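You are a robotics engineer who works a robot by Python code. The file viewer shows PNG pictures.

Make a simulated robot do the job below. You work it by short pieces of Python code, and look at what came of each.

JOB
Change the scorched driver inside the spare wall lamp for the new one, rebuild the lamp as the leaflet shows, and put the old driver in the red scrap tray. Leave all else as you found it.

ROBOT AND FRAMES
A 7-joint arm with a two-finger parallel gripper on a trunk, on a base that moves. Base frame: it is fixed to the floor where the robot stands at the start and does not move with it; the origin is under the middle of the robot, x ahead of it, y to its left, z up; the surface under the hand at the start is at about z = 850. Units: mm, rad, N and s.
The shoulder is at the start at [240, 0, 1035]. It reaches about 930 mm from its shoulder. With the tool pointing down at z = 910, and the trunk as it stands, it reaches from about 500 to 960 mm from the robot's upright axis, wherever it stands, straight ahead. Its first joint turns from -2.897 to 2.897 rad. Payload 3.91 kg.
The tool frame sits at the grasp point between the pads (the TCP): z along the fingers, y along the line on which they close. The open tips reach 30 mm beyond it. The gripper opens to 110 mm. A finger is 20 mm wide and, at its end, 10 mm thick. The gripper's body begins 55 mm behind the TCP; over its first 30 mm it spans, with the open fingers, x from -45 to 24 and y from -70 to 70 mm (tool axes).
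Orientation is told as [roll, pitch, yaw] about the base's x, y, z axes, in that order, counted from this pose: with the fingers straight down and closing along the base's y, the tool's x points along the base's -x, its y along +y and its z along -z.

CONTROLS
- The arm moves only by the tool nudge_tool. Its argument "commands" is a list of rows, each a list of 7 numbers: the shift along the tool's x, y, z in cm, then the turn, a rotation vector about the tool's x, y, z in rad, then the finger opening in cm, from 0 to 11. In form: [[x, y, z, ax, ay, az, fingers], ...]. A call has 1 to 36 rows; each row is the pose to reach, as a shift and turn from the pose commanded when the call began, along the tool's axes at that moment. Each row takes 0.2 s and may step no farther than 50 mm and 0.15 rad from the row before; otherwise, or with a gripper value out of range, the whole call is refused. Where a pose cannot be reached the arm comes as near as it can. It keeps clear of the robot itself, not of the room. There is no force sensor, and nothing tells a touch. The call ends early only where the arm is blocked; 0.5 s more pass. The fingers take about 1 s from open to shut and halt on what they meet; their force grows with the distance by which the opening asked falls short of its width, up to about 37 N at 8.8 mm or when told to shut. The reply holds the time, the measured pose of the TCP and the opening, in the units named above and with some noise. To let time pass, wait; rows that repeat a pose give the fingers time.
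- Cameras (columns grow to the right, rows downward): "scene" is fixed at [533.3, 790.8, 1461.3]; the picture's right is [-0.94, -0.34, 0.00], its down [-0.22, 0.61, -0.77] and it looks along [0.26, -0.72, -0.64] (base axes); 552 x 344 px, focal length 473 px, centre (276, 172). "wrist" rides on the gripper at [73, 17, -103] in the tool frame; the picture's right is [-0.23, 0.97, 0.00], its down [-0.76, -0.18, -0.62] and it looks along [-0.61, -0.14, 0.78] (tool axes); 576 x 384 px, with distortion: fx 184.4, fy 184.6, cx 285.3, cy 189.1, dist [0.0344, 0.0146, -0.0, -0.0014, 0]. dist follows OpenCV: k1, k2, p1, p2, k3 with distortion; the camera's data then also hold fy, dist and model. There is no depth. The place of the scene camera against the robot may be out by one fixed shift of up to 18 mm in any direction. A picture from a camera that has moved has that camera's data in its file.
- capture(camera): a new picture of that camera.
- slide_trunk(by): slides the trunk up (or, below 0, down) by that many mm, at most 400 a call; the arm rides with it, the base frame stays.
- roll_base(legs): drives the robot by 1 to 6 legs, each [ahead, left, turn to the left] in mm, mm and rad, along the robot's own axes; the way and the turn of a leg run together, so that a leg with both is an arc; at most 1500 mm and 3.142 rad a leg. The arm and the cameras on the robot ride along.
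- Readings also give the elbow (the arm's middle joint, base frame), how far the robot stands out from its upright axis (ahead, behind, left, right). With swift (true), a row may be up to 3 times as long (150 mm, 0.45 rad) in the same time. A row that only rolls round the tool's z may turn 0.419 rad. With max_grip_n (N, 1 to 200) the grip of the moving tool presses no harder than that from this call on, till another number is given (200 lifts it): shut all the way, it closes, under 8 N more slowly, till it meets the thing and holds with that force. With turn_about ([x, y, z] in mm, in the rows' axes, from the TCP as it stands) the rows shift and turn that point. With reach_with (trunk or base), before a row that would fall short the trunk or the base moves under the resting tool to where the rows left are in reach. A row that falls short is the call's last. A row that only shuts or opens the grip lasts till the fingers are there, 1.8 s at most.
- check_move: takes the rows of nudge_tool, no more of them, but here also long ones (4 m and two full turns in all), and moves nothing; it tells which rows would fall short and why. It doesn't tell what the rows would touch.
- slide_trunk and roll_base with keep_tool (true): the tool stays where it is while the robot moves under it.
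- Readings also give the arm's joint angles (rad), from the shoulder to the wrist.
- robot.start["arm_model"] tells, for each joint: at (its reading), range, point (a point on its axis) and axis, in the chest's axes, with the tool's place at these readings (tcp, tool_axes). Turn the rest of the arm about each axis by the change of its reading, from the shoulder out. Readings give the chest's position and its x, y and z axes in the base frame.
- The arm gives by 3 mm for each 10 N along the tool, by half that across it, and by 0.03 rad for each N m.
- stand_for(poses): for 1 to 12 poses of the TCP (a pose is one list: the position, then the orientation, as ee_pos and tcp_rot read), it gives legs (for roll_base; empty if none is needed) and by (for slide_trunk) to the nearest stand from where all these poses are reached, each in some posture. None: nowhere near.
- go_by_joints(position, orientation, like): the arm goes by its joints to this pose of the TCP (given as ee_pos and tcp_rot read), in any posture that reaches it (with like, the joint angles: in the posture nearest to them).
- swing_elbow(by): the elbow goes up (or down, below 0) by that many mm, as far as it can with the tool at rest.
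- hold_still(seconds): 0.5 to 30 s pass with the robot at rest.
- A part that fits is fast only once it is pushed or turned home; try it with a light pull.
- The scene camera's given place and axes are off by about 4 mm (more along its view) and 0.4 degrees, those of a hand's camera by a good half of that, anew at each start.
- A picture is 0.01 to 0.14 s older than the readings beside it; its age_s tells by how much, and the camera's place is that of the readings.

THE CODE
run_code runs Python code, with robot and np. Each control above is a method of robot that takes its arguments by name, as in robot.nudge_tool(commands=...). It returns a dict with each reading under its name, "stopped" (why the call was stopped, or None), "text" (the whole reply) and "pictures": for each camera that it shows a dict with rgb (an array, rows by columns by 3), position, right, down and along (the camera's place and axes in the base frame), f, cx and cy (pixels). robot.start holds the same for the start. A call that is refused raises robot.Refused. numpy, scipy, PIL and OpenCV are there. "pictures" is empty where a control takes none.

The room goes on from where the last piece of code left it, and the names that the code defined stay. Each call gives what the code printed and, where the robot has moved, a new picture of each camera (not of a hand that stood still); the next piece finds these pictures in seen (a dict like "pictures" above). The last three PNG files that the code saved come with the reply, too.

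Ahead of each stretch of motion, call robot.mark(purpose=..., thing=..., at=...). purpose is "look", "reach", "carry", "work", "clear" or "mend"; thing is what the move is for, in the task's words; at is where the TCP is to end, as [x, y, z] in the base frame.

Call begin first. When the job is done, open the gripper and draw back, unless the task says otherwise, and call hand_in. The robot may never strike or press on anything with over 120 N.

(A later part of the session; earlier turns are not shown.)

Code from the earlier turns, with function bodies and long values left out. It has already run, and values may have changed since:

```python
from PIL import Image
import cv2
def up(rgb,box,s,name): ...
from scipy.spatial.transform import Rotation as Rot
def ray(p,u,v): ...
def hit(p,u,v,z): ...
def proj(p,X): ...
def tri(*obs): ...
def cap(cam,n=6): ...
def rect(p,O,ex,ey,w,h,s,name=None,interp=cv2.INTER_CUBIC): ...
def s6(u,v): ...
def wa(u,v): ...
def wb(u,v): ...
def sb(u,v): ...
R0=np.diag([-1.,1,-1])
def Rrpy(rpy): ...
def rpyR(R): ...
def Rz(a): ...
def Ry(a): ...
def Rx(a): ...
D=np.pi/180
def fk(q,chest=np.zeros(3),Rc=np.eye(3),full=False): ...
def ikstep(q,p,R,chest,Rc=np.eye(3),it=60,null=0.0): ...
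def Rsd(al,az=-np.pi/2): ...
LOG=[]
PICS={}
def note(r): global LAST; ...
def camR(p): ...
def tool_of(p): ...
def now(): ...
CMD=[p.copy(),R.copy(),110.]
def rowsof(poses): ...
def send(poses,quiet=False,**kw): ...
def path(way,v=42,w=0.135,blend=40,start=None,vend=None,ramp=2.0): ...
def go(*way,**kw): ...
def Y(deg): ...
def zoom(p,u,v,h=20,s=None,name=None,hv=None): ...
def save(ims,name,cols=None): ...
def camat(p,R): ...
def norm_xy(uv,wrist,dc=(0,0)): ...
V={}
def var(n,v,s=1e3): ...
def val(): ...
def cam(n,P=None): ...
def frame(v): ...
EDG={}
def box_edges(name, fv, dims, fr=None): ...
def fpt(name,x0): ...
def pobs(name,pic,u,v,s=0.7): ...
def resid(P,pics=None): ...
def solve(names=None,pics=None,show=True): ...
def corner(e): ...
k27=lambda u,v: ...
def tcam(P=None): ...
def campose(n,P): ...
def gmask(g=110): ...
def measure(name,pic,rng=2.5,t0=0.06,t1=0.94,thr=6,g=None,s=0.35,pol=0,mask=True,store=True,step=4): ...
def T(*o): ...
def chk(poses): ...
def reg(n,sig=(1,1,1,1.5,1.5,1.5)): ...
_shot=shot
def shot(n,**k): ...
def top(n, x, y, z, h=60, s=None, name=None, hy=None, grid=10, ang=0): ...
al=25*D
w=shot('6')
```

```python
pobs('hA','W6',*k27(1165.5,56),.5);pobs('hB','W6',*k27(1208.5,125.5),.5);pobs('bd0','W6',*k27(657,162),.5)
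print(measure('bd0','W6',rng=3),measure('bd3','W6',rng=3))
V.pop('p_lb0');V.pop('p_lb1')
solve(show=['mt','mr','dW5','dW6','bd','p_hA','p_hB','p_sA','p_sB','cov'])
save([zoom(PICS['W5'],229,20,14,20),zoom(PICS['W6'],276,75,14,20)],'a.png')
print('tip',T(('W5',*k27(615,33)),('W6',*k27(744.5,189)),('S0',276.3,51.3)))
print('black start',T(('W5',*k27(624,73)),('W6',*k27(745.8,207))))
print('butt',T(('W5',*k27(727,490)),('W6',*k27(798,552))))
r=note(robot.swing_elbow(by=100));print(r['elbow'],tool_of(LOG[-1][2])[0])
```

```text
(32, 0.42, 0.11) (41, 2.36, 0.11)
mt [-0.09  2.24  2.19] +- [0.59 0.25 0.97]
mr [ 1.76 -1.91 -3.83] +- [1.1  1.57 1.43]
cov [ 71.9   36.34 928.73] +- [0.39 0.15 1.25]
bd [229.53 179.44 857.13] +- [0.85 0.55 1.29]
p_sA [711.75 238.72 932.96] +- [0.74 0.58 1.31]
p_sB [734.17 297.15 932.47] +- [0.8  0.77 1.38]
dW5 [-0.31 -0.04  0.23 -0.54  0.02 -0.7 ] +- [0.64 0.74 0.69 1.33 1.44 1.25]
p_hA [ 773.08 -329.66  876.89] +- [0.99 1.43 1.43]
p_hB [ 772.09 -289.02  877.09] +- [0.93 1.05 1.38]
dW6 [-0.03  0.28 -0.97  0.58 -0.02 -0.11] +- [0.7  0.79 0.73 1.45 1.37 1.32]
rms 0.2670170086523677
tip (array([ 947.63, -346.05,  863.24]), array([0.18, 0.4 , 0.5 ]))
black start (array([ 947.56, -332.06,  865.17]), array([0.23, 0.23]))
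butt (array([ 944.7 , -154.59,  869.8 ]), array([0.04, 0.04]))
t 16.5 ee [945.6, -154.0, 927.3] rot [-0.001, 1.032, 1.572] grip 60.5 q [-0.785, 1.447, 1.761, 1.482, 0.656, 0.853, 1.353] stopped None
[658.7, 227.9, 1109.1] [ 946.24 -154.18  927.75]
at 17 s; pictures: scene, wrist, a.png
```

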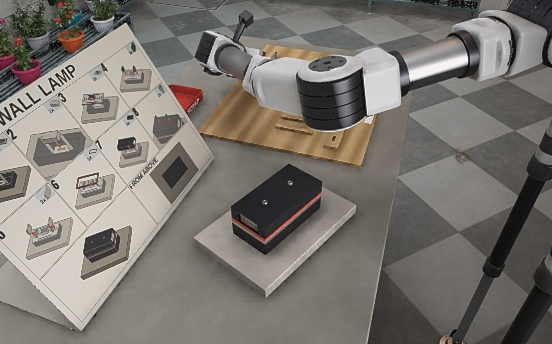

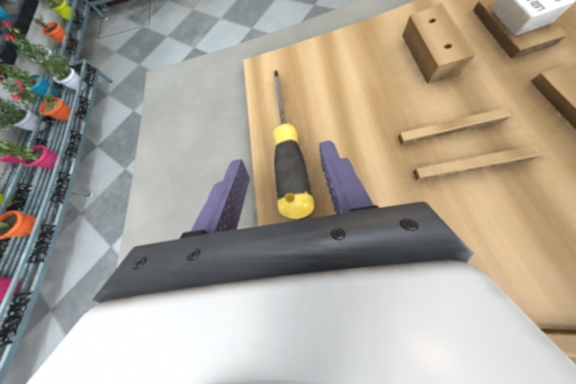

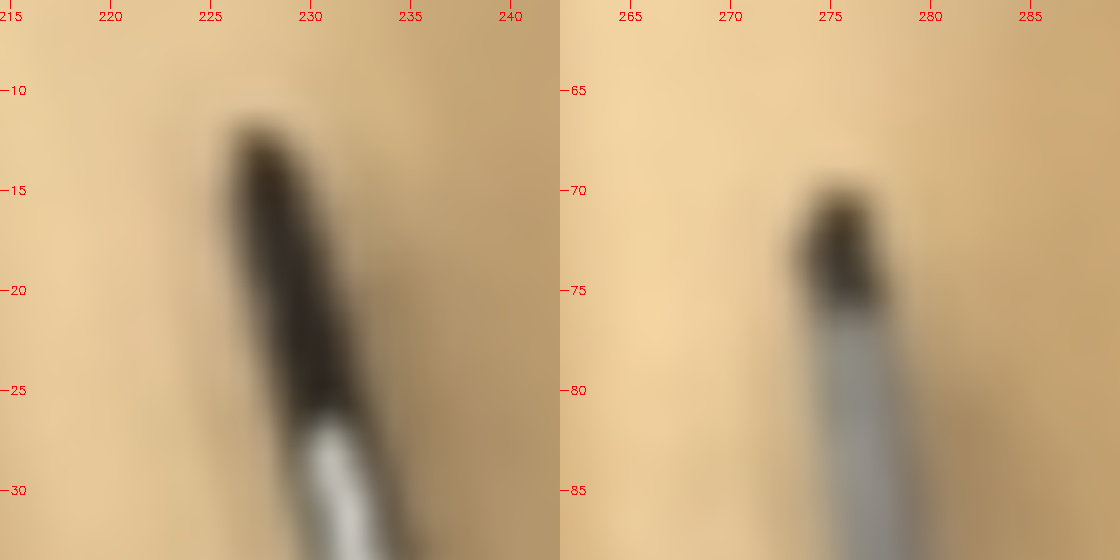

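```python
RG=Rsd(25*D,-89.1*D)
go(([944.2,-163.5,879.5],RG,56),v=20,w=0.05)
print(LAST['elbow'])
w=shot('7')
up(w['rgb'],(150,0,450,260),4,'a.png')
zoom(PICS['S7'],235,85,60,8,'b.png')
```

```text
t 17.9 ee [943.5, -163.1, 881.6] rot [-0.003, 1.137, 1.584] grip 56.2 q [-0.782, 1.304, 1.759, 1.417, 0.628, 0.846, 1.484] stopped None
 tcp [ 944.53 -162.22  880.48] err [0.33 1.28 0.98] rot err mrad [-2.02 -0.32 -4.52]
["joints allow a turn about the tool's z of: [1.745, -5.236]"]
[649.5, 220.4, 1057.6]
at 18 s; pictures: scene, wrist, a.png, b.png
```

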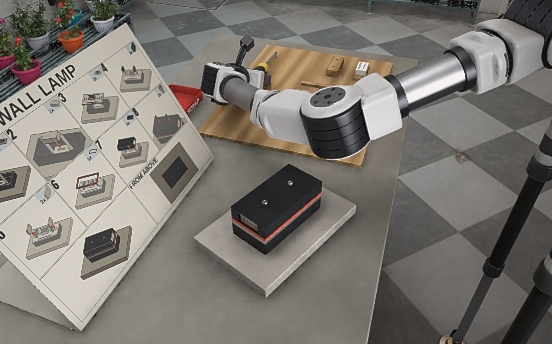

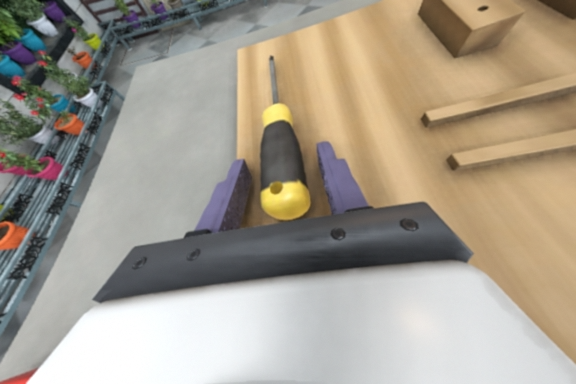

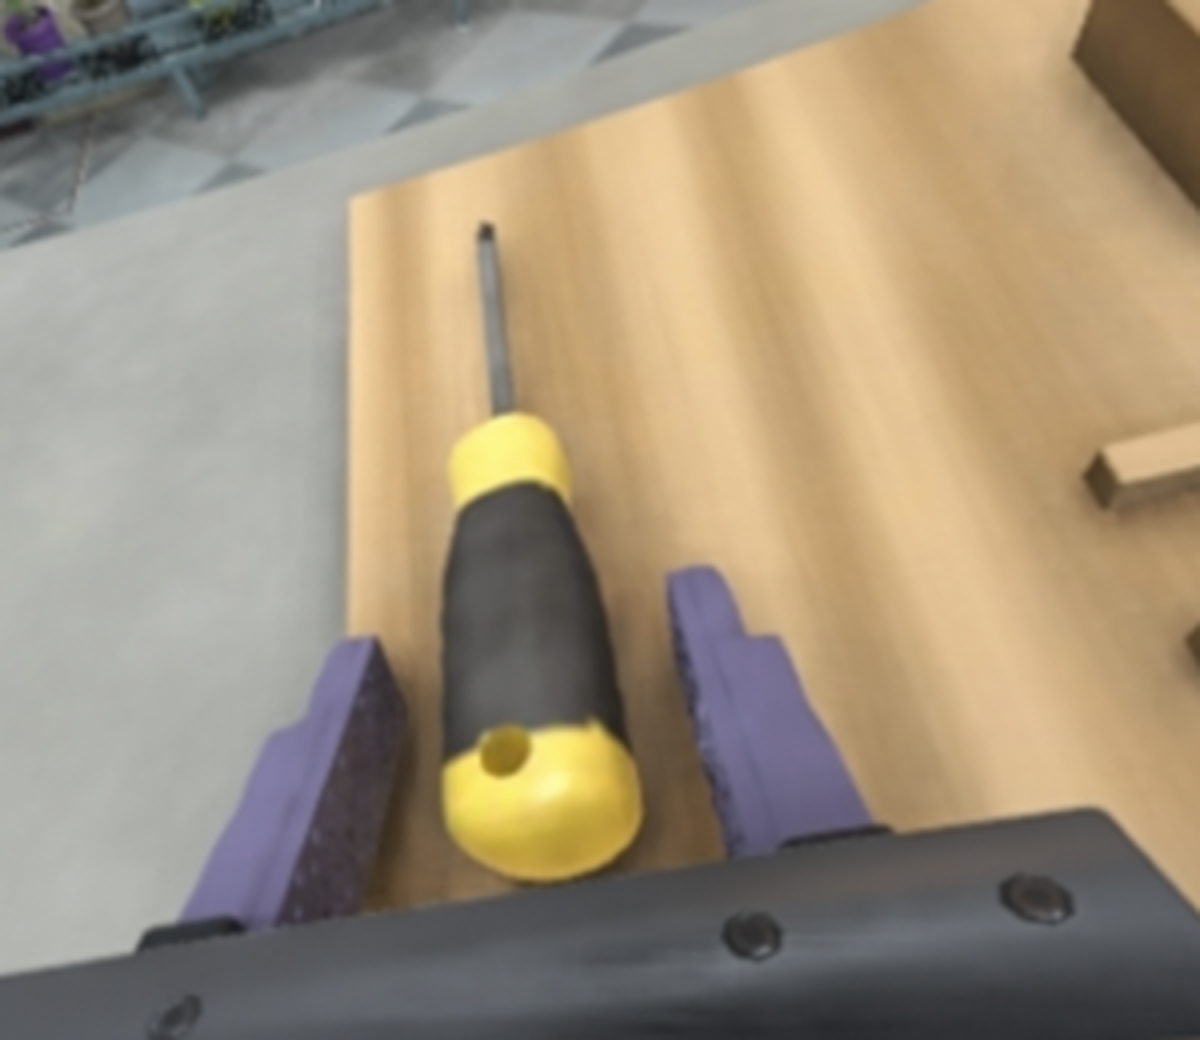

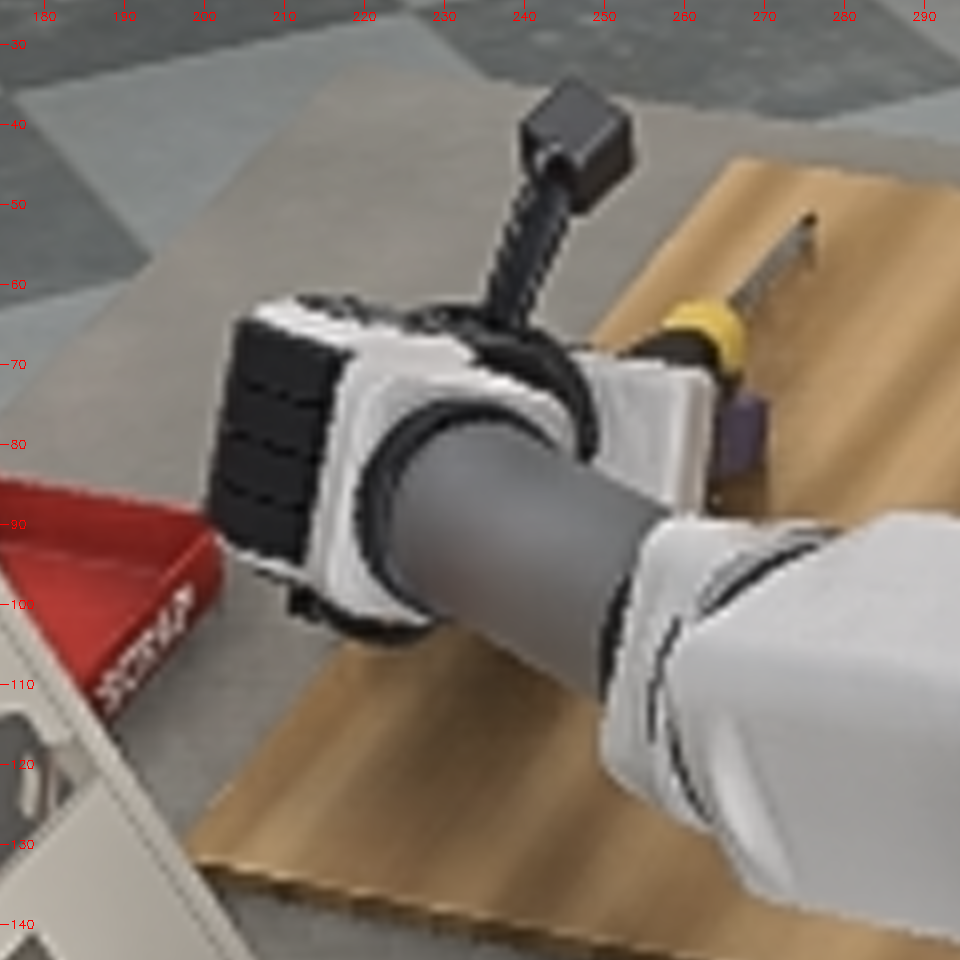

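```python
def grip(g,n=None):
    kw={} if n is None else dict(max_grip_n=n)
    return send([(CMD[0],CMD[1],g)],**kw)
SDGRASP=(CMD[0].copy(),CMD[1].copy())
grip(0)
w=shot('8')
save([zoom(PICS['W7'],280,135,50,5,hv=90),zoom(PICS['W8'],280,135,50,5,hv=90)],'a.png')
save([zoom(PICS['W7'],271,65,14,20),zoom(PICS['W8'],271,65,14,20)],'b.png')
```

```text
t 19.1 ee [943.4, -163.0, 881.9] rot [-0.004, 1.135, 1.58] grip 32.9 q [-0.782, 1.304, 1.759, 1.417, 0.628, 0.845, 1.484] stopped None
 tcp [ 944.49 -162.16  880.76] err [0.29 1.34 1.26] rot err mrad [-1.46 -0.87 -4.49]
["joints allow a turn about the tool's z of: [1.745, -5.236]"]
at 19 s; pictures: scene, wrist, a.png, b.png
```

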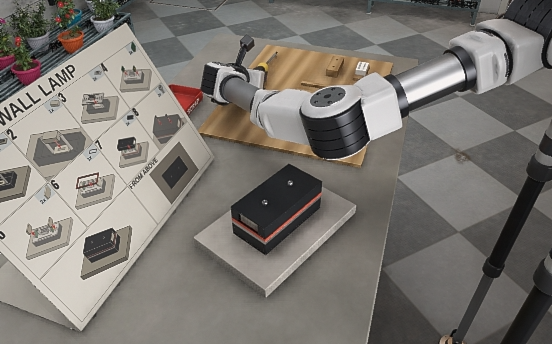

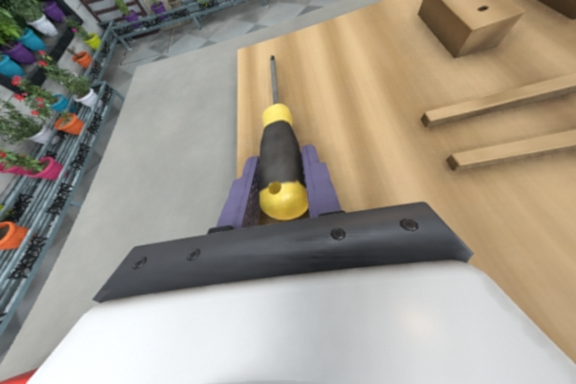

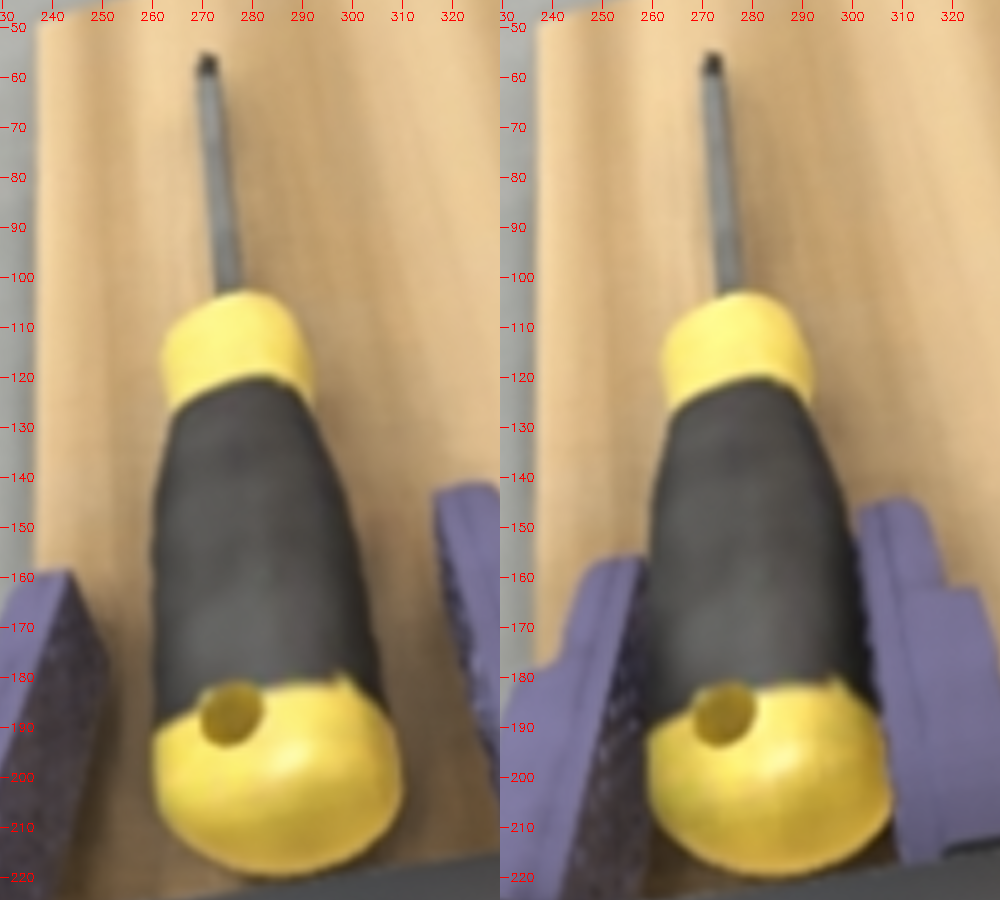

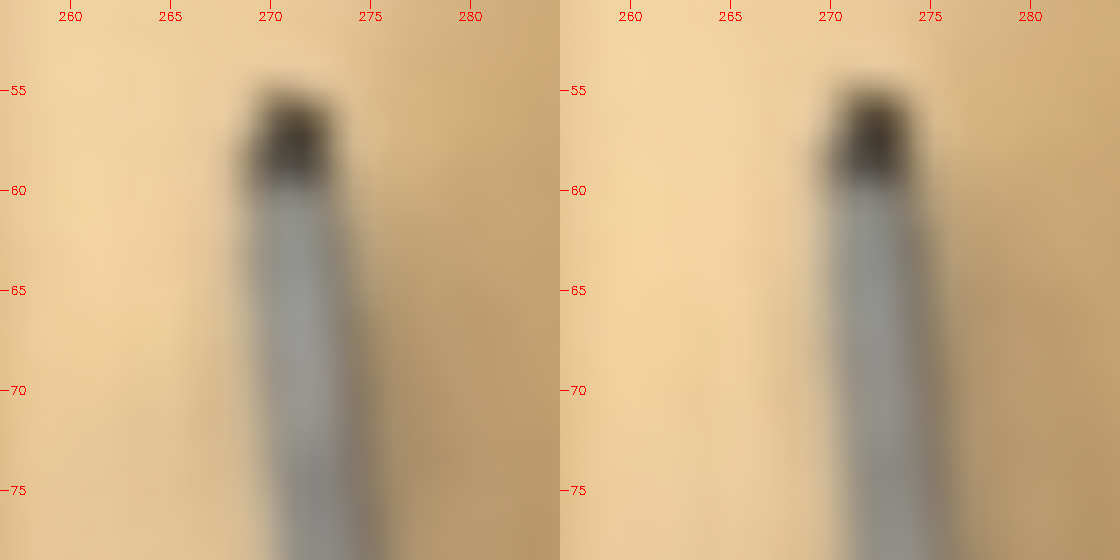

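```python
pobs('bd0','W7',150+351/4-.5,199/4-.5,.5);print(measure('bd0','W7',rng=3),measure('bd3','W7',rng=2))
pobs('hB','W7',483,8,1.0)
solve(show=['mt','mr','dW7'])
X,e=T(('W5',227.3,12.0),('W6',275.4,70.4),('W7',271.2,56.0),('S0',276.3,51.3));print(X,e)
Bt,e=T(('W5',*k27(727,490)),('W6',*k27(798,552)),('W7',285.2,200.5));print(Bt,e)
def toolpose(n):
    p=PICS[n];t,R=p['tool'];d=V['d'+n][0];return t+d[:3],Rot.from_rotvec(d[3:]/1000).as_matrix()@R
t,R=toolpose('W7');tipT=R.T@(X-t);butT=R.T@(Bt-t);print(tipT,butT,proj(tcam(),[tipT,butT]))
o,d=ray(tcam(),272.2,55.8);tipT=o+d*np.linalg.norm(tipT-o);butT[1]=0
ax=(tipT-butT)/np.linalg.norm(tipT-butT);print(tipT,ax,np.arccos(ax[2])/D)
def RS(yaw):
    a=R0@ax;r=np.cross(a,[0,0,-1]);r=r/np.linalg.norm(r)*np.arccos(-a[2])
    return Rz(yaw*D)@Rot.from_rotvec(r).as_matrix()@R0
def PS(tip,yaw):
    R=RS(yaw);return (np.array(tip,float)-R@tipT,R,0)
SA=V['p_sA'][0].copy();SB=V['p_sB'][0].copy();print(SA,SB)
way=[(CMD[0]+[0,0,70],None,0),([860,-20,1090],Rsd(50*D,-110*D),0),PS(SA+[0,0,60],20),PS(SA+[0,0,18],10)]
print(chk(way+[PS(SA,y) for y in range(0,331,15)]))
pp=path(way,blend=[50,80,25])
for p,R,g in pp: print(p,p+R@tipT,p-205*R[:,2])
```

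```text
(23, -0.26, 0.1) (30, -0.48, 0.11)
mt [-0.17  2.24  2.31] +- [0.57 0.24 0.94]
mr [ 1.78 -1.74 -3.73] +- [1.09 1.53 1.36]
dW7 [ 0.12 -0.25  0.21 -0.16  0.08  0.35] +- [0.61 0.78 0.64 1.42 1.38 1.38]
rms 0.26229380542060954
[ 947.62 -346.02  862.41] [0.21 0.16 0.38 0.46]
[ 944.75 -154.55  869.42] [0.01 0.1  0.09]
[ 60.62  -0.85 174.24] [-13.56  -0.19  -2.44] [[270.96  55.71]
 [285.3  200.41]]
[ 60.22   0.56 174.32] [0.39 0.   0.92] 22.65369638099809
[711.8  238.72 932.83] [734.22 297.15 932.34]
Traceback (most recent call last):
  File "code22", line 19, in <module>
    print(chk(way+[PS(SA,y) for y in range(0,331,15)]))
          ~~~^^^^^^^^^^^^^^^^^^^^^^^^^^^^^^^^^^^^^^^^^
  File "code15", line 12, in chk
    return robot.check_move(commands=rowsof(poses))['text']
                                     ~~~~~~^^^^^^^
  File "code7", line 15, in rowsof
    out.append([*(Rc.T@(np.array(p)-p0)/10),*Rot.from_matrix(Rc.T@R).as_rotvec(),float(np.clip(g/10,0,11))])
                                                             ~~~~^~
ValueError: matmul: Input operand 1 does not have enough dimensions (has 0, gufunc core with signature (n?,k),(k,m?)->(n?,m?) requires 1)
at 19 s; pictures: none, as the robot has not moved
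```

```python
way=[(CMD[0]+[0,0,70],CMD[1],0),([860,-20,1090],Rsd(50*D,-110*D),0),PS(SA+[0,0,60],20),PS(SA+[0,0,18],10)]
print(chk(way+[PS(SA,y) for y in range(0,331,15)]))
pp=path(way,blend=[50,80,25])
q=np.array(LAST['joint angles']);ch=np.array(LAST['chest position'])
for p,R,g in pp:
    q,e1,e2,el=ikstep(q,p,R,ch,it=15,null=0.05);print(p,p+R@tipT,p-205*R[:,2],q,round(e1,1))
```

```text
would fall short: row 24, 25, 26, 27 (row 24: joint 6, 7 at its end (1 is at the shoulder); short by 2.0 mm and 1.204 rad; another posture of the arm reaches the last pose; with reach_with the robot looks for a place from which the rows are in reach)
[ 944.2 -163.5  895.8] [ 946.52 -346.92  876.7 ] [941.28  22.27 982.44] [-0.78  1.33  1.75  1.44  0.63  0.84  1.45] 0.0
[ 942.93 -161.33  932.24] [ 944.28 -344.64  911.94] [ 940.92   23.88 1020.09] [-0.8   1.39  1.73  1.49  0.62  0.85  1.4 ] 0.0
[ 932.59 -143.71  967.09] [ 926.12 -325.57  937.07] [ 937.81   36.5  1064.66] [-0.84  1.48  1.71  1.54  0.61  0.91  1.36] 0.0
[ 917.3  -117.66  994.38] [ 899.58 -295.8   950.05] [ 932.6    53.67 1105.91] [-0.88  1.56  1.69  1.58  0.62  1.    1.34] 0.0
[ 901.55  -90.81 1020.67] [ 872.74 -263.21  961.82] [ 926.38   69.58 1145.91] [-0.92  1.64  1.67  1.61  0.62  1.1   1.34] 0.0
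[ 885.7   -63.83 1046.78] [ 846.48 -228.55  973.67] [ 918.99   83.84 1185.02] [-0.96  1.71  1.63  1.62  0.63  1.21  1.35] 0.0
[ 868.65  -35.23 1070.23] [ 820.27 -189.56  981.6 ] [ 907.49   96.99 1222.  ] [-1.01  1.78  1.6   1.65  0.65  1.31  1.38] 0.0
[ 851.21   -6.46 1088.9 ] [ 796.42 -148.06  984.2 ] [ 891.2   108.44 1253.89] [-1.07  1.83  1.56  1.69  0.69  1.39  1.43] 0.0
[ 834.8    20.23 1102.43] [ 777.06 -107.67  982.77] [ 871.71  117.91 1278.85] [-1.13  1.87  1.51  1.73  0.74  1.45  1.49] 0.0
[ 819.23   45.29 1112.27] [761.7  -68.36 978.9 ] [ 849.56  126.24 1298.15] [-1.2   1.9   1.46  1.79  0.81  1.49  1.55] 0.0
[ 804.03   69.65 1120.58] [749.21 -29.2  974.84] [ 825.3   134.25 1313.96] [-1.27  1.91  1.41  1.84  0.88  1.53  1.62] 0.0
[ 788.82   94.   1128.88] [738.75  10.57 972.21] [ 799.33  142.51 1327.78] [-1.35  1.91  1.35  1.9   0.95  1.56  1.7 ] 0.0
[ 773.61  118.36 1137.19] [730.22  50.68 971.2 ] [ 771.84  151.29 1339.52] [-1.43  1.91  1.29  1.97  1.02  1.58  1.79] 0.0
[ 758.4   142.71 1145.5 ] [723.52  90.86 971.98] [ 743.03  160.86 1349.11] [-1.51  1.9   1.23  2.02  1.09  1.6   1.88] 0.0
[ 743.2   167.06 1153.81] [718.5  130.85 974.66] [ 713.14  171.47 1356.54] [-1.6   1.88  1.17  2.08  1.16  1.61  1.98] 0.0
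[ 727.99  191.42 1162.11] [714.98 170.37 979.35] [ 682.41  183.35 1361.82] [-1.69  1.85  1.12  2.14  1.24  1.61  2.1 ] 0.0
[ 712.79  215.76 1170.39] [712.77 209.14 986.08] [ 651.14  196.73 1364.97] [-1.78  1.81  1.06  2.18  1.3   1.6   2.23] 0.0
[ 701.63  233.94 1164.83] [711.87 236.67 980.7 ] [ 626.96  211.58 1354.43] [-1.85  1.74  1.04  2.23  1.37  1.58  2.38] 0.0
[ 700.51  236.34 1142.77] [711.83 238.73 958.71] [ 623.12  220.67 1331.96] [-1.86  1.69  1.08  2.26  1.4   1.55  2.48] 0.0
[ 700.41  236.7  1134.89] [711.8  238.72 950.83] [ 622.55  223.58 1324.08] [-1.87  1.67  1.1   2.26  1.41  1.54  2.52] 0.0
at 19 s; pictures: scene, wrist
```

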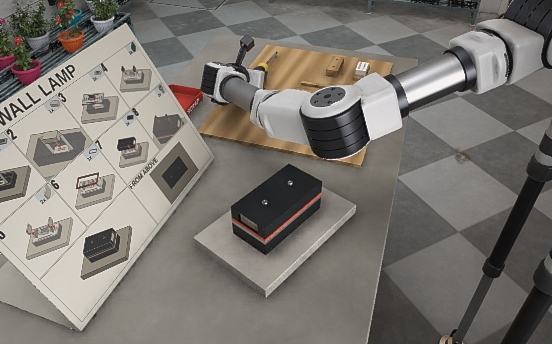

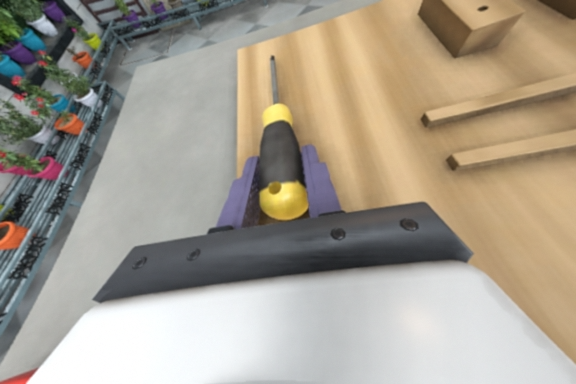

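```python
def rowsof(poses):
    p0,Rc,_=CMD;out=[];prev=np.zeros(3)
    for p,R,g in poses:
        rv=Rot.from_matrix(Rc.T@R).as_rotvec();a=np.linalg.norm(rv)
        if a>1e-6: rv=min([rv*(a+2*np.pi*k)/a for k in(0,-1,1)],key=lambda x:np.linalg.norm(x-prev))
        prev=rv
        out.append([*(Rc.T@(np.array(p)-p0)/10),*rv,float(np.clip(g/10,0,11))])
    return [[float(x) for x in r] for r in out]
robot.mark(purpose='carry',thing='screwdriver to the first cover screw',at=[float(x) for x in PS(SA+[0,0,12],0)[0]])
way=[(CMD[0]+[0,0,70],CMD[1],0),([860,-20,1090],Rsd(50*D,-110*D),0),PS(SA+[0,0,55],8),PS(SA+[0,0,12],0)]
go(*way,blend=[50,80,25])
print(LAST['elbow'])
w=shot('9')
t,R=tool_of(PICS['W9']);print('tip',t+R@tipT,proj(w,[SA,t+R@tipT]),proj(cam('S9'),[SA,t+R@tipT]))
save([zoom(PICS['W9'],272,58,20,18),zoom(PICS['S9'],290,178,20,18)],'a.png')
print(chk([PS(SA,y) for y in range(0,346,15)]))
```

```text
t 23.8 ee [697.3, 238.1, 1129.9] rot [-0.008, -0.398, 0.004] grip 32.9 q [-1.871, 1.602, 1.086, 2.244, 1.386, 1.557, 2.726] stopped None
 tcp [ 697.52  238.18 1130.02] err [-2.71 -0.53  1.13] rot err mrad [-3.53 -0.29 -0.29]
["joints allow a turn about the tool's z of: [0.175, -3.142]"]
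[305.2, 351.4, 1185.0]
tip [709.14 237.54 945.96] [[273.2   52.05]
 [272.2   55.8 ]] [[289.85 181.86]
 [291.78 175.76]]
would fall short: row 24 (row 24: the arm would meet the robot's body; short by 1.0 mm and 0.07 rad; another posture of the arm reaches the last pose; with reach_with the robot looks for a place from which the rows are in reach)
at 24 s; pictures: scene, wrist, a.png
```

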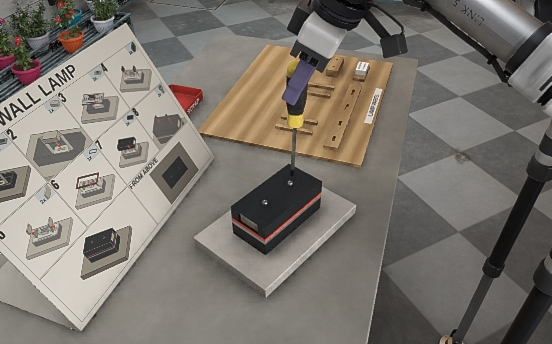

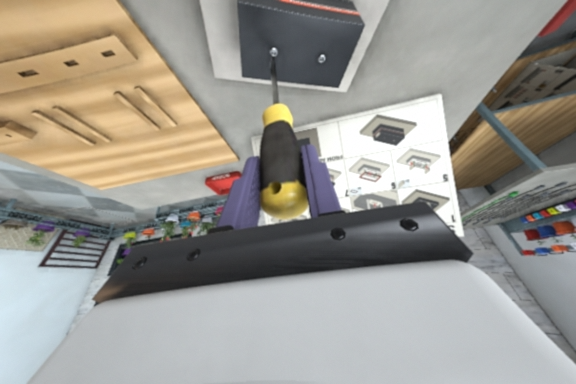

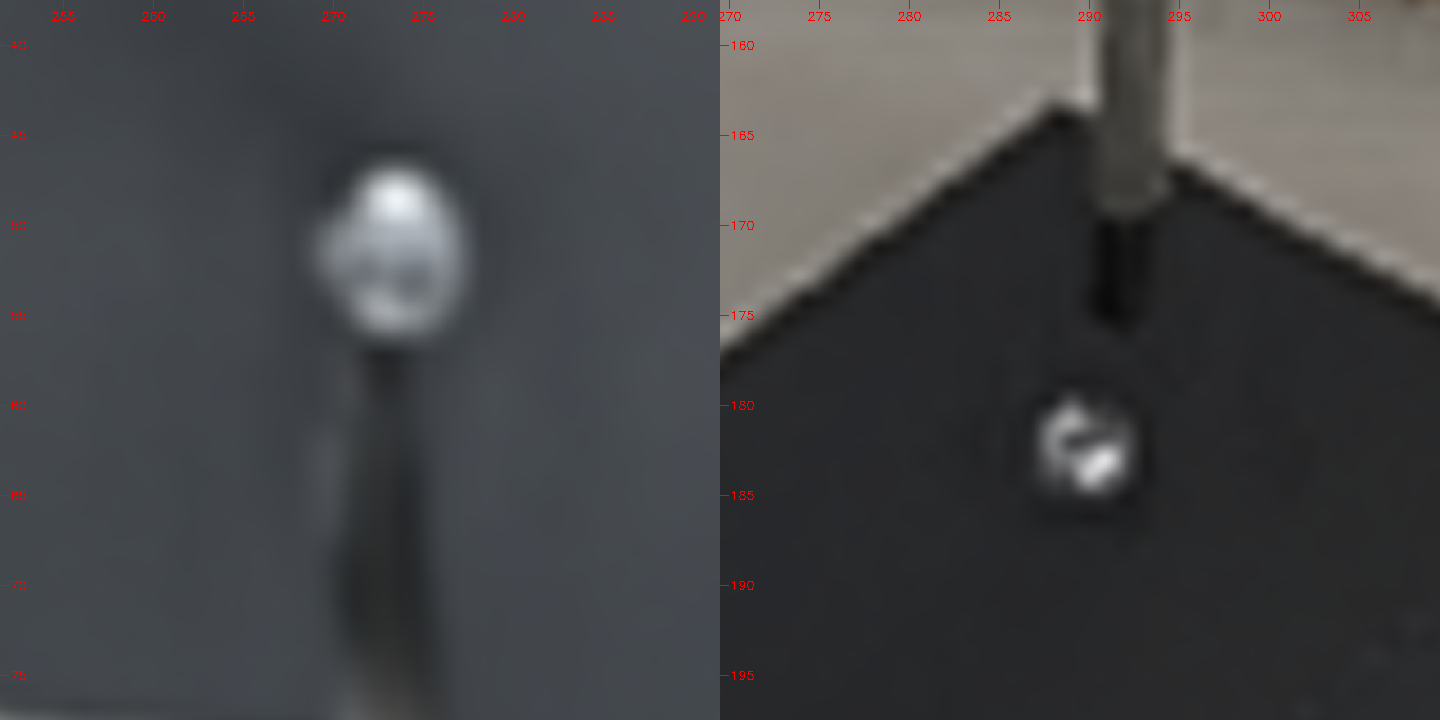

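```python
def tipnow():
    t,R=now();return t+R@tipT
OFF=np.array([2.7,1.1,-1.1])
robot.mark(purpose='work',thing='unscrew the first cover screw',at=[float(x) for x in PS(SA,0)[0]])
go(PS(SA+OFF+[0,0,1.5],0),v=8)
def look_tip(n,S):
    w=shot(n);tp=tipnow();print('tip',tp,'rel',tp-S,'w',proj(w,[S,tp]).ravel(),'s',proj(cam('S'+n),[S,tp]).ravel())
    uv=proj(cam('S'+n),S)[0]
    save([zoom(PICS['W'+n],272,56,15,24),zoom(PICS['S'+n],uv[0],uv[1]-3,15,24)],'a.png')
look_tip('10',SA)
```

```text
t 25.1 ee [702.7, 241.1, 1118.8] rot [-0.008, -0.395, 0.002] grip 32.9 q [-1.876, 1.604, 1.119, 2.246, 1.405, 1.531, 2.733] stopped None
 tcp [ 703.72  239.88 1118.51] err [0.79 0.07 1.21] rot err mrad [-6.72 -1.48  0.72]
["joints allow a turn about the tool's z of: [0.175, -3.665]"]
tip [715.56 238.66 934.46] rel [ 3.76 -0.06  1.64] w [271.31  51.41 272.2   55.8 ] s [289.85 181.86 287.74 180.58]
at 25 s; pictures: scene, wrist, a.png
```

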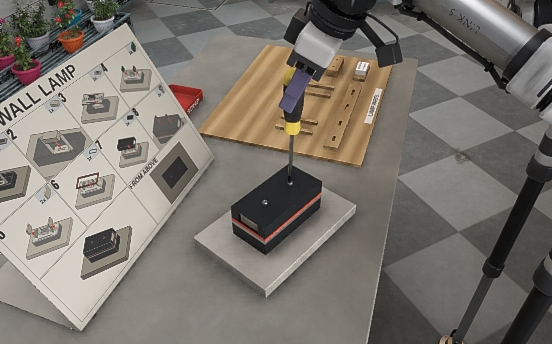

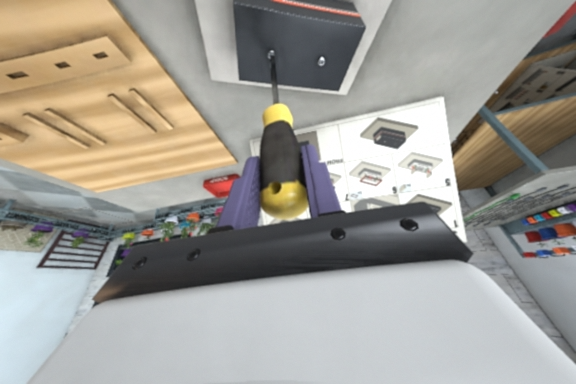

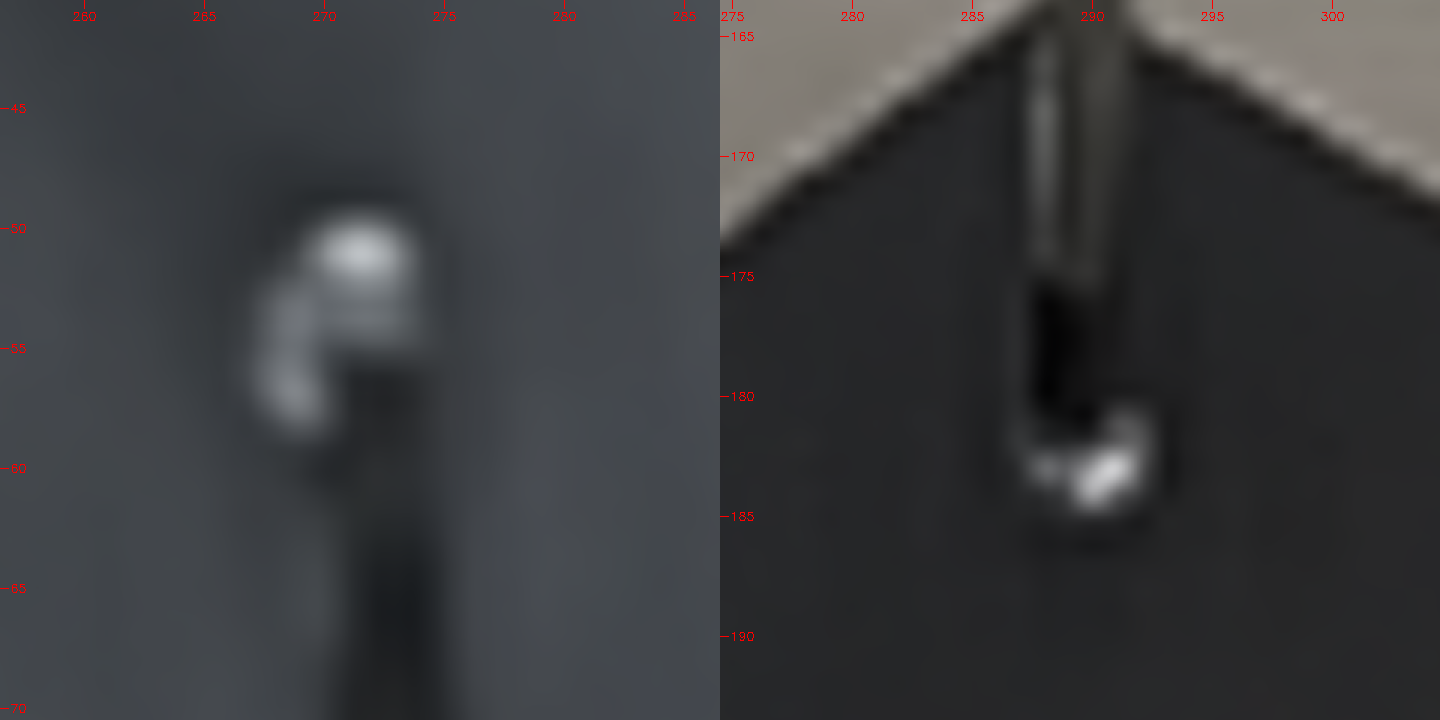

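```python
def localize(n,edges,sig=(2,2,2,5,5,5),rngs=(5,2.5,1.5),show=True):
    V['d'+n][2][:]=sig
    for rg in rngs:
        res=[(e,measure(e,n,rng=rg)) for e in edges]
        solve(['d'+n],[n],show=False)
    if show: print(n,V['d'+n][0],res,'rms',np.sqrt(np.mean(resid(val(),[n])**2)).round(2))
    return toolpose(n)
for n,sa,sb_ in(('W9',(273.3,51.6),None),('W10',(271.2,54.3),None)):
    t,R=localize(n,'cov0 cov1 pl0 pl3 bd1'.split())
    print('tip rel',t+R@tipT-SA,proj(cam(n),[SA,SB]).ravel(),proj(cam('S9'),t+R@tipT))
def overlay(n,edges=None,pts=[],box=None,s=3,name=None):
    c=cam(n);H,Wd=c['rgb'].shape[:2];x0,y0,x1,y1=box or (0,0,Wd,260 if n[0]=='W' else H)
    M=np.array([[1/s,0,x0-0.5+0.5/s],[0,1/s,y0-0.5+0.5/s]])
    im=np.clip(cv2.warpAffine(c['rgb'].astype(np.float32),M,(int((x1-x0)*s),int((y1-y0)*s)),flags=cv2.INTER_CUBIC|cv2.WARP_INVERSE_MAP),0,255).astype(np.uint8).copy()
    P=val()
    def draw(X,col,r):
        X=np.atleast_2d(X);zc=(X-c['position'])@c['along'];X=X[zc>0.42*np.linalg.norm(X-c['position'],axis=1)]
        if len(X):
            for u,v in proj(c,X): cv2.circle(im,(int((u-x0+.5)*s),int((v-y0+.5)*s)),r,col,-1)
    for e in edges or []:
        a,b=EDG[e](P) if isinstance(e,str) else e;draw(a+np.outer(np.linspace(0,1,max(4,int(np.linalg.norm(b-a)/3))),b-a),(0,255,0),1)
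    for X in pts: draw(np.array(X,float),(255,0,0),2)
    if name: Image.fromarray(im).save(name)
    return im
E0=[e for e in EDG if e[0]!='f']
save([overlay(n,E0,[SA,SB],(180,0,400,130),6) for n in('W9','W10')],'a.png',1)
save([zoom(PICS[n],276,95,24,9,hv=50) for n in('W8','W9','W10')],'b.png')
```

```text
W9 [ 0.35  0.31  0.73 -1.8   0.41  0.61] [('cov0', (22, 0.42, 0.07)), ('cov1', (15, -0.02, 0.11)), ('pl0', (29, 0.9, 0.08)), ('pl3', (17, -0.05, 0.07)), ('bd1', (48, -0.07, 0.39))] rms 0.14
tip rel [-2.38 -1.2  13.86] [273.14  51.47 321.22  58.03] [[291.63 175.38]]
W10 [-1.79  1.44  0.19 -0.44  3.96 -0.36] [('cov0', (23, 0.61, 0.08)), ('cov1', (16, -0.04, 0.08)), ('pl0', (5, 1.21, 0.04)), ('pl3', (17, -0.11, 0.1)), ('bd1', (49, -0.11, 0.36))] rms 0.17
tip rel [1.24 1.29 1.78] [270.8   54.1  320.73  60.86] [[288.91 181.36]]
at 25 s; pictures: a.png, b.png
```

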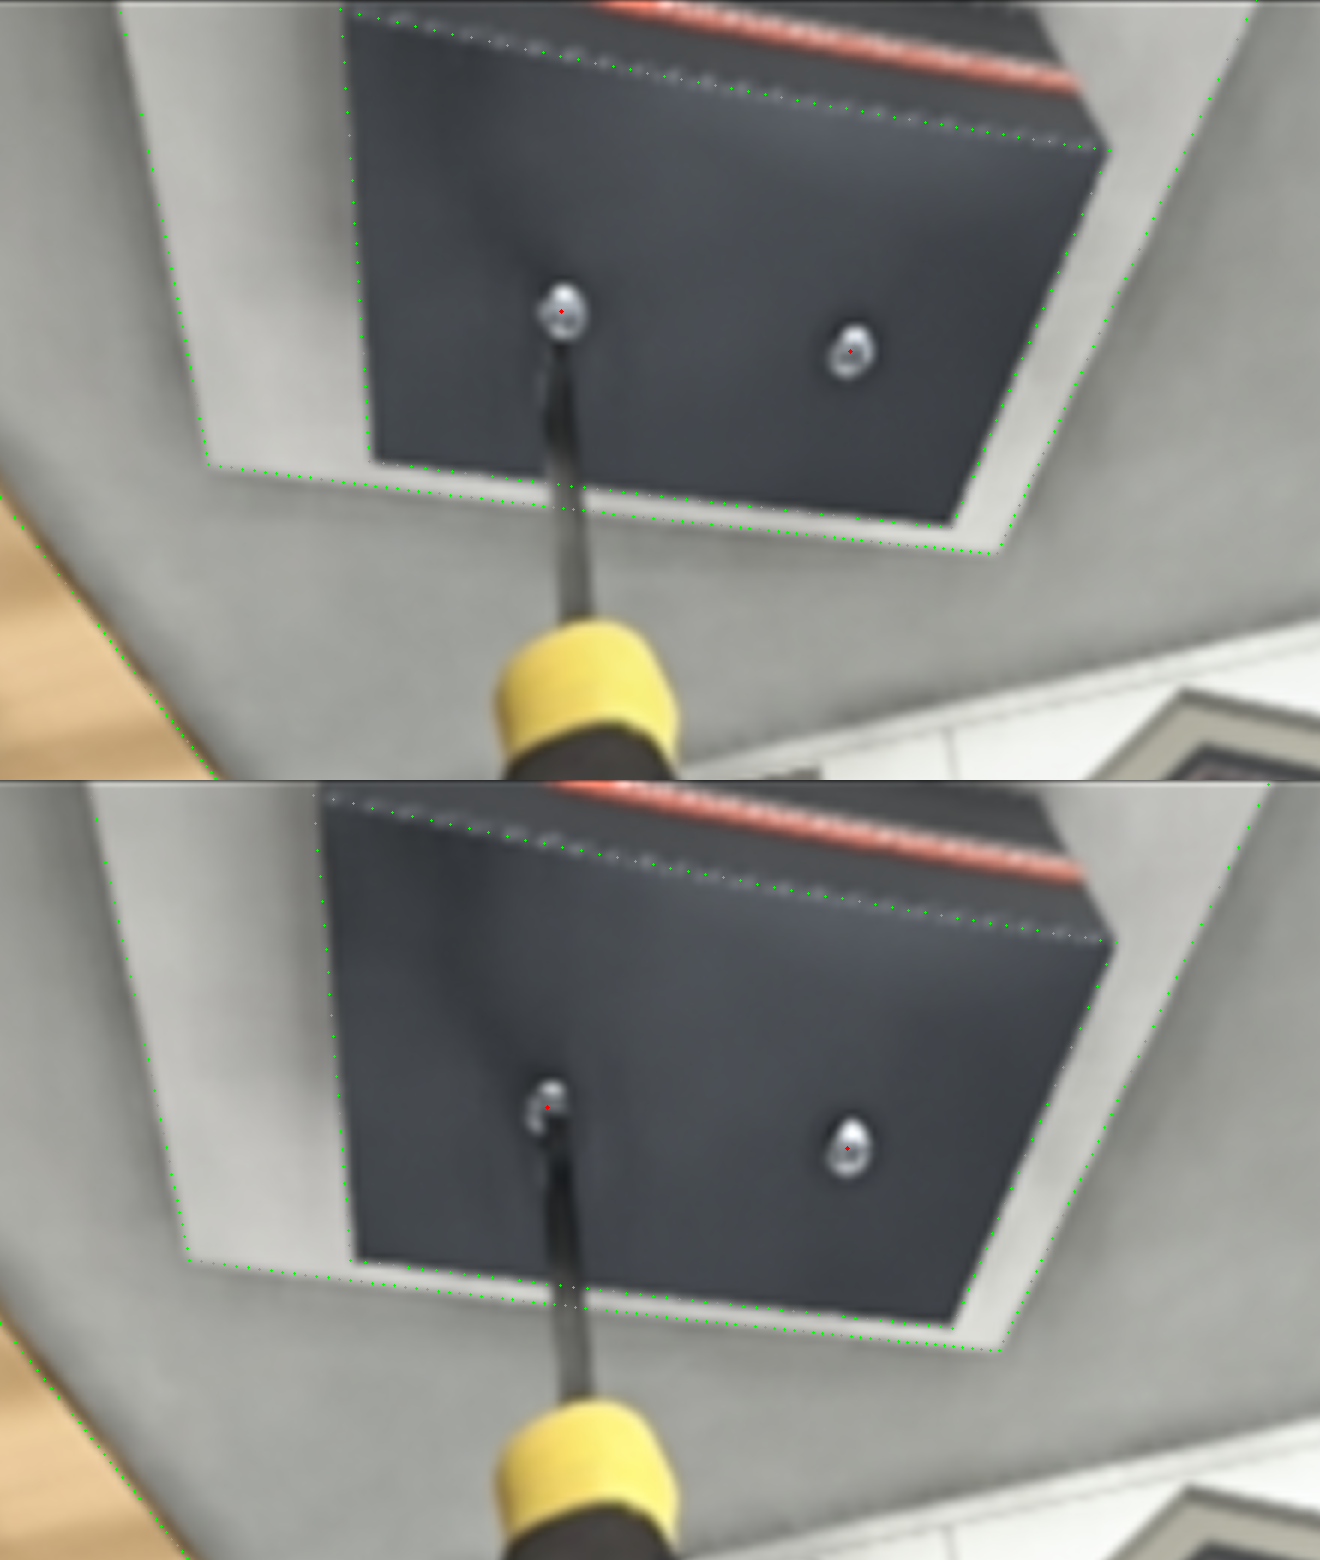

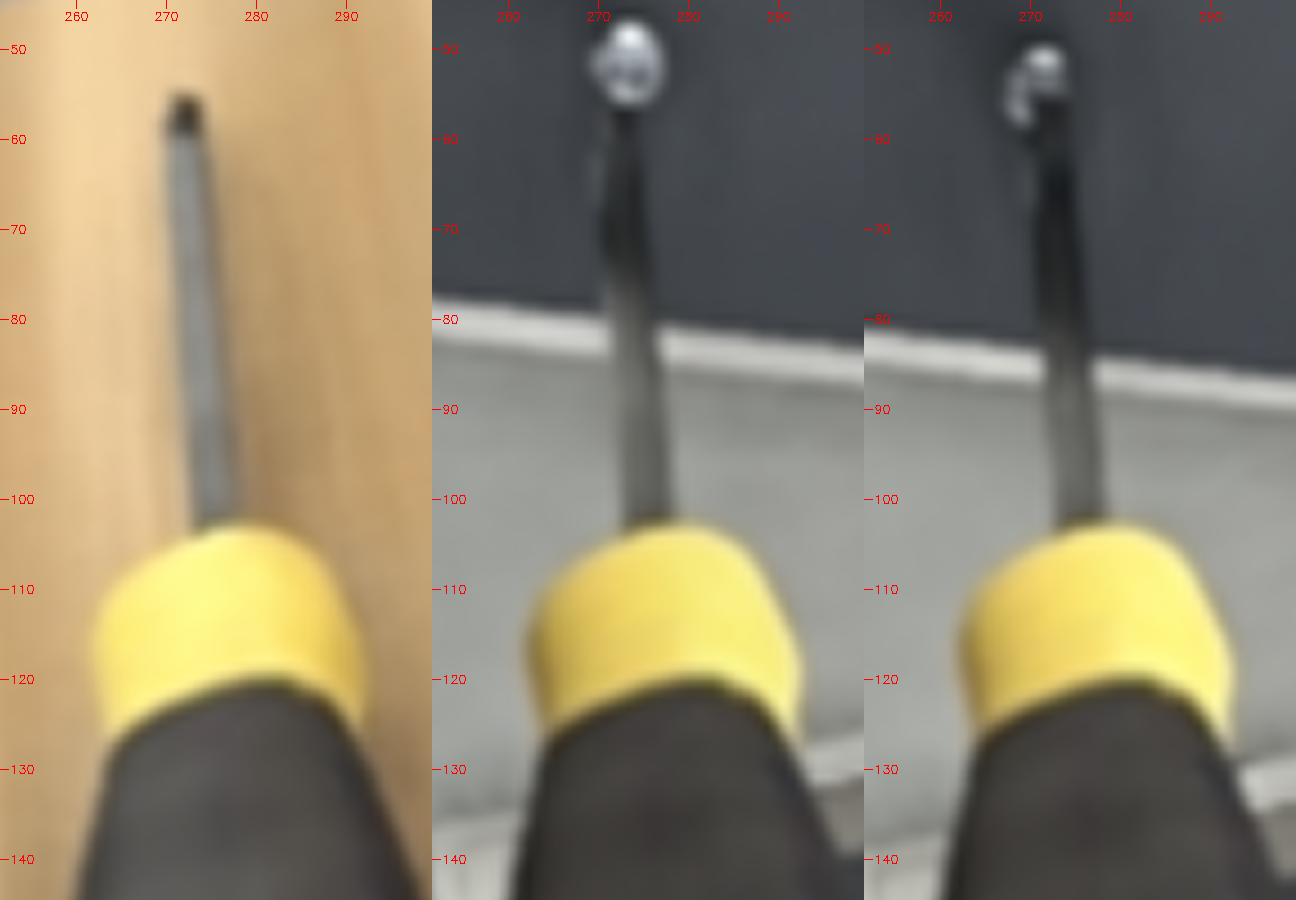

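```python
WN=[n for n in PICS if n[0]=='W' and not n.startswith('WT') and 'd'+n in V]
for n in WN:
    p=PICS[n];L=min(LOG,key=lambda L:np.linalg.norm(L[2]['position']-p['position'])+100*np.linalg.norm(L[2]['along']-p['along']))
    p['tool_cam']=tool_of(p);p['tool_ee']=(L[0],Rrpy(L[1]));p['q']=L[3]
    print(n,p['tool_ee'][0]-p['tool_cam'][0],Rot.from_matrix(p['tool_ee'][1]@p['tool_cam'][1].T).as_rotvec()*1000)
for n in('W9','W10'): pobs('sB',n,*{'W9':(321.7,58.2),'W10':(321.3,60.7)}[n],0.5)
pobs('sA','W9',273.3,51.6,.5)
import copy
Vs={}
for kind in('tool_cam','tool_ee'):
    for n in WN:
        PICS[n]['tool']=PICS[n][kind];V['d'+n][0][:]=0;V['d'+n][2][:]=[1,1,1,1.5,1.5,1.5]
    solve(show=['mt','mr','lamp','cov','p_sA','bd']+['d'+n for n in WN])
    print(kind,'prior cost',sum((((V['d'+n][0])/V['d'+n][2])**2).sum() for n in WN),'data',(resid(val())**2).sum())
    Vs[kind]=copy.deepcopy(V)
```

```text
W0 [0.2 0.1 0.5] [ 2. -2. -1.]
W1 [0.06 1.46 0.47] [ 1.05 -2.68 -1.57]
W2 [-0.66  1.21 -1.37] [ 1.85 -2.38 -0.7 ]
W3 [-1.46 -0.68  0.38] [-1.07 -2.34 -0.57]
W4 [-0.64 -0.03  1.14] [-3.46 -0.81  2.04]
W5 [-0.36  0.54 -0.31] [ 1.19 -0.19 -1.09]
W6 [-0.65  0.27 -0.54] [ 2.38 -2.15  2.32]
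W7 [-1.03 -0.88  1.12] [-0.5  -0.98  4.74]
W8 [-1.09 -0.84  1.14] [ 0.94 -0.83  1.62]
W9 [-0.22 -0.08 -0.12] [-0.93 -2.34  1.79]
W10 [-1.02  1.22  0.29] [ 2.25  1.84 -1.22]
mt [-0.13  2.27  2.03] +- [0.54 0.23 0.84]
mr [ 1.59 -1.35 -3.39] +- [1.01 1.44 1.34]
lamp [723.52 267.35  69.02] +- [0.73 0.49 0.1 ]
cov [ 71.7   36.29 929.28] +- [0.3  0.14 1.05]
bd [229.71 179.56 856.92] +- [0.74 0.5  1.06]
dW0 [ 0.32 -0.04  0.76  0.1  -0.35 -0.38] +- [0.64 0.63 0.66 1.25 1.41 1.2 ]
dW1 [ 0.3   0.36  0.31  0.6   0.14 -0.76] +- [0.51 0.6  0.52 1.19 1.37 0.96]
dW2 [-0.2  -0.13 -0.68 -0.09 -0.32  0.87] +- [0.43 0.49 0.47 1.27 1.36 1.07]
dW3 [ 0.22 -1.34  0.65 -1.36 -0.18  0.84] +- [0.49 0.45 0.48 1.12 1.33 1.19]
dW4 [ 0.56  0.55 -0.19 -0.26 -0.45  0.17] +- [0.45 0.44 0.48 1.2  1.3  1.2 ]
p_sA [711.87 238.59 933.46] +- [0.71 0.49 1.11]
dW5 [-0.37  0.02  0.05 -0.45 -0.11 -0.84] +- [0.57 0.71 0.63 1.32 1.42 1.23]
dW6 [-0.06  0.35 -1.1   0.69 -0.05 -0.3 ] +- [0.59 0.72 0.65 1.42 1.36 1.31]
dW7 [ 0.1  -0.28  0.13 -0.09  0.09  0.3 ] +- [0.6  0.77 0.62 1.41 1.38 1.37]
dW8 [0. 0. 0. 0. 0. 0.] +- [1.  1.  1.  1.5 1.5 1.5]
dW9 [ 0.73 -0.39  0.44 -0.18 -0.39  0.24] +- [0.61 0.54 0.62 1.33 1.36 1.35]
dW10 [-1.6   0.81 -0.3   0.66  1.21 -0.09] +- [0.61 0.54 0.6  1.33 1.39 1.35]
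rms 0.24850074886265136
tool_cam prior cost 14.065595034214898 data 89.35604430212696
mt [-0.06  2.15  1.69] +- [0.54 0.23 0.84]
mr [ 1.38 -1.01 -4.6 ] +- [1.01 1.44 1.35]
lamp [722.68 267.54  69.09] +- [0.73 0.49 0.1 ]
cov [ 71.4   36.16 930.61] +- [0.3  0.14 1.05]
bd [229.17 179.16 857.69] +- [0.74 0.5  1.06]
dW0 [-0.21 -0.1   0.08 -0.46  0.18  0.02] +- [0.64 0.63 0.66 1.25 1.41 1.2 ]
dW1 [-0.39 -0.32 -0.16 -0.45  0.58  0.34] +- [0.51 0.6  0.52 1.19 1.37 0.96]
dW2 [-0.27 -0.9   0.77 -1.04 -0.1   1.07] +- [0.43 0.49 0.47 1.27 1.36 1.08]
dW3 [ 0.83 -0.34  0.94 -1.12 -0.05  0.93] +- [0.49 0.45 0.48 1.12 1.33 1.2 ]
dW4 [ 0.6   1.06 -0.66  1.1  -0.57 -1.03] +- [0.45 0.44 0.48 1.2  1.3  1.2 ]
p_sA [711.15 238.9  934.53] +- [0.71 0.49 1.11]
dW5 [-0.3   0.07  0.2  -0.4   0.25 -0.6 ] +- [0.57 0.71 0.63 1.32 1.42 1.23]
dW6 [-0.27  0.21 -0.44  0.36  0.05 -0.63] +- [0.59 0.72 0.65 1.42 1.36 1.31]
dW7 [ 0.15  0.72 -1.02  0.82 -0.31 -0.44] +- [0.6  0.77 0.62 1.41 1.39 1.37]
dW8 [0. 0. 0. 0. 0. 0.] +- [1.  1.  1.  1.5 1.5 1.5]
dW9 [ 0.46 -0.02  0.56  0.29 -0.12 -0.1 ] +- [0.61 0.53 0.62 1.33 1.36 1.35]
dW10 [-0.61 -0.44 -0.19 -0.37  0.37  0.4 ] +- [0.61 0.54 0.6  1.33 1.39 1.34]
rms 0.24802820901768924
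tool_ee prior cost 13.251326188626212 data 89.01653510195213
at 25 s; pictures: none, as the robot has not moved
```

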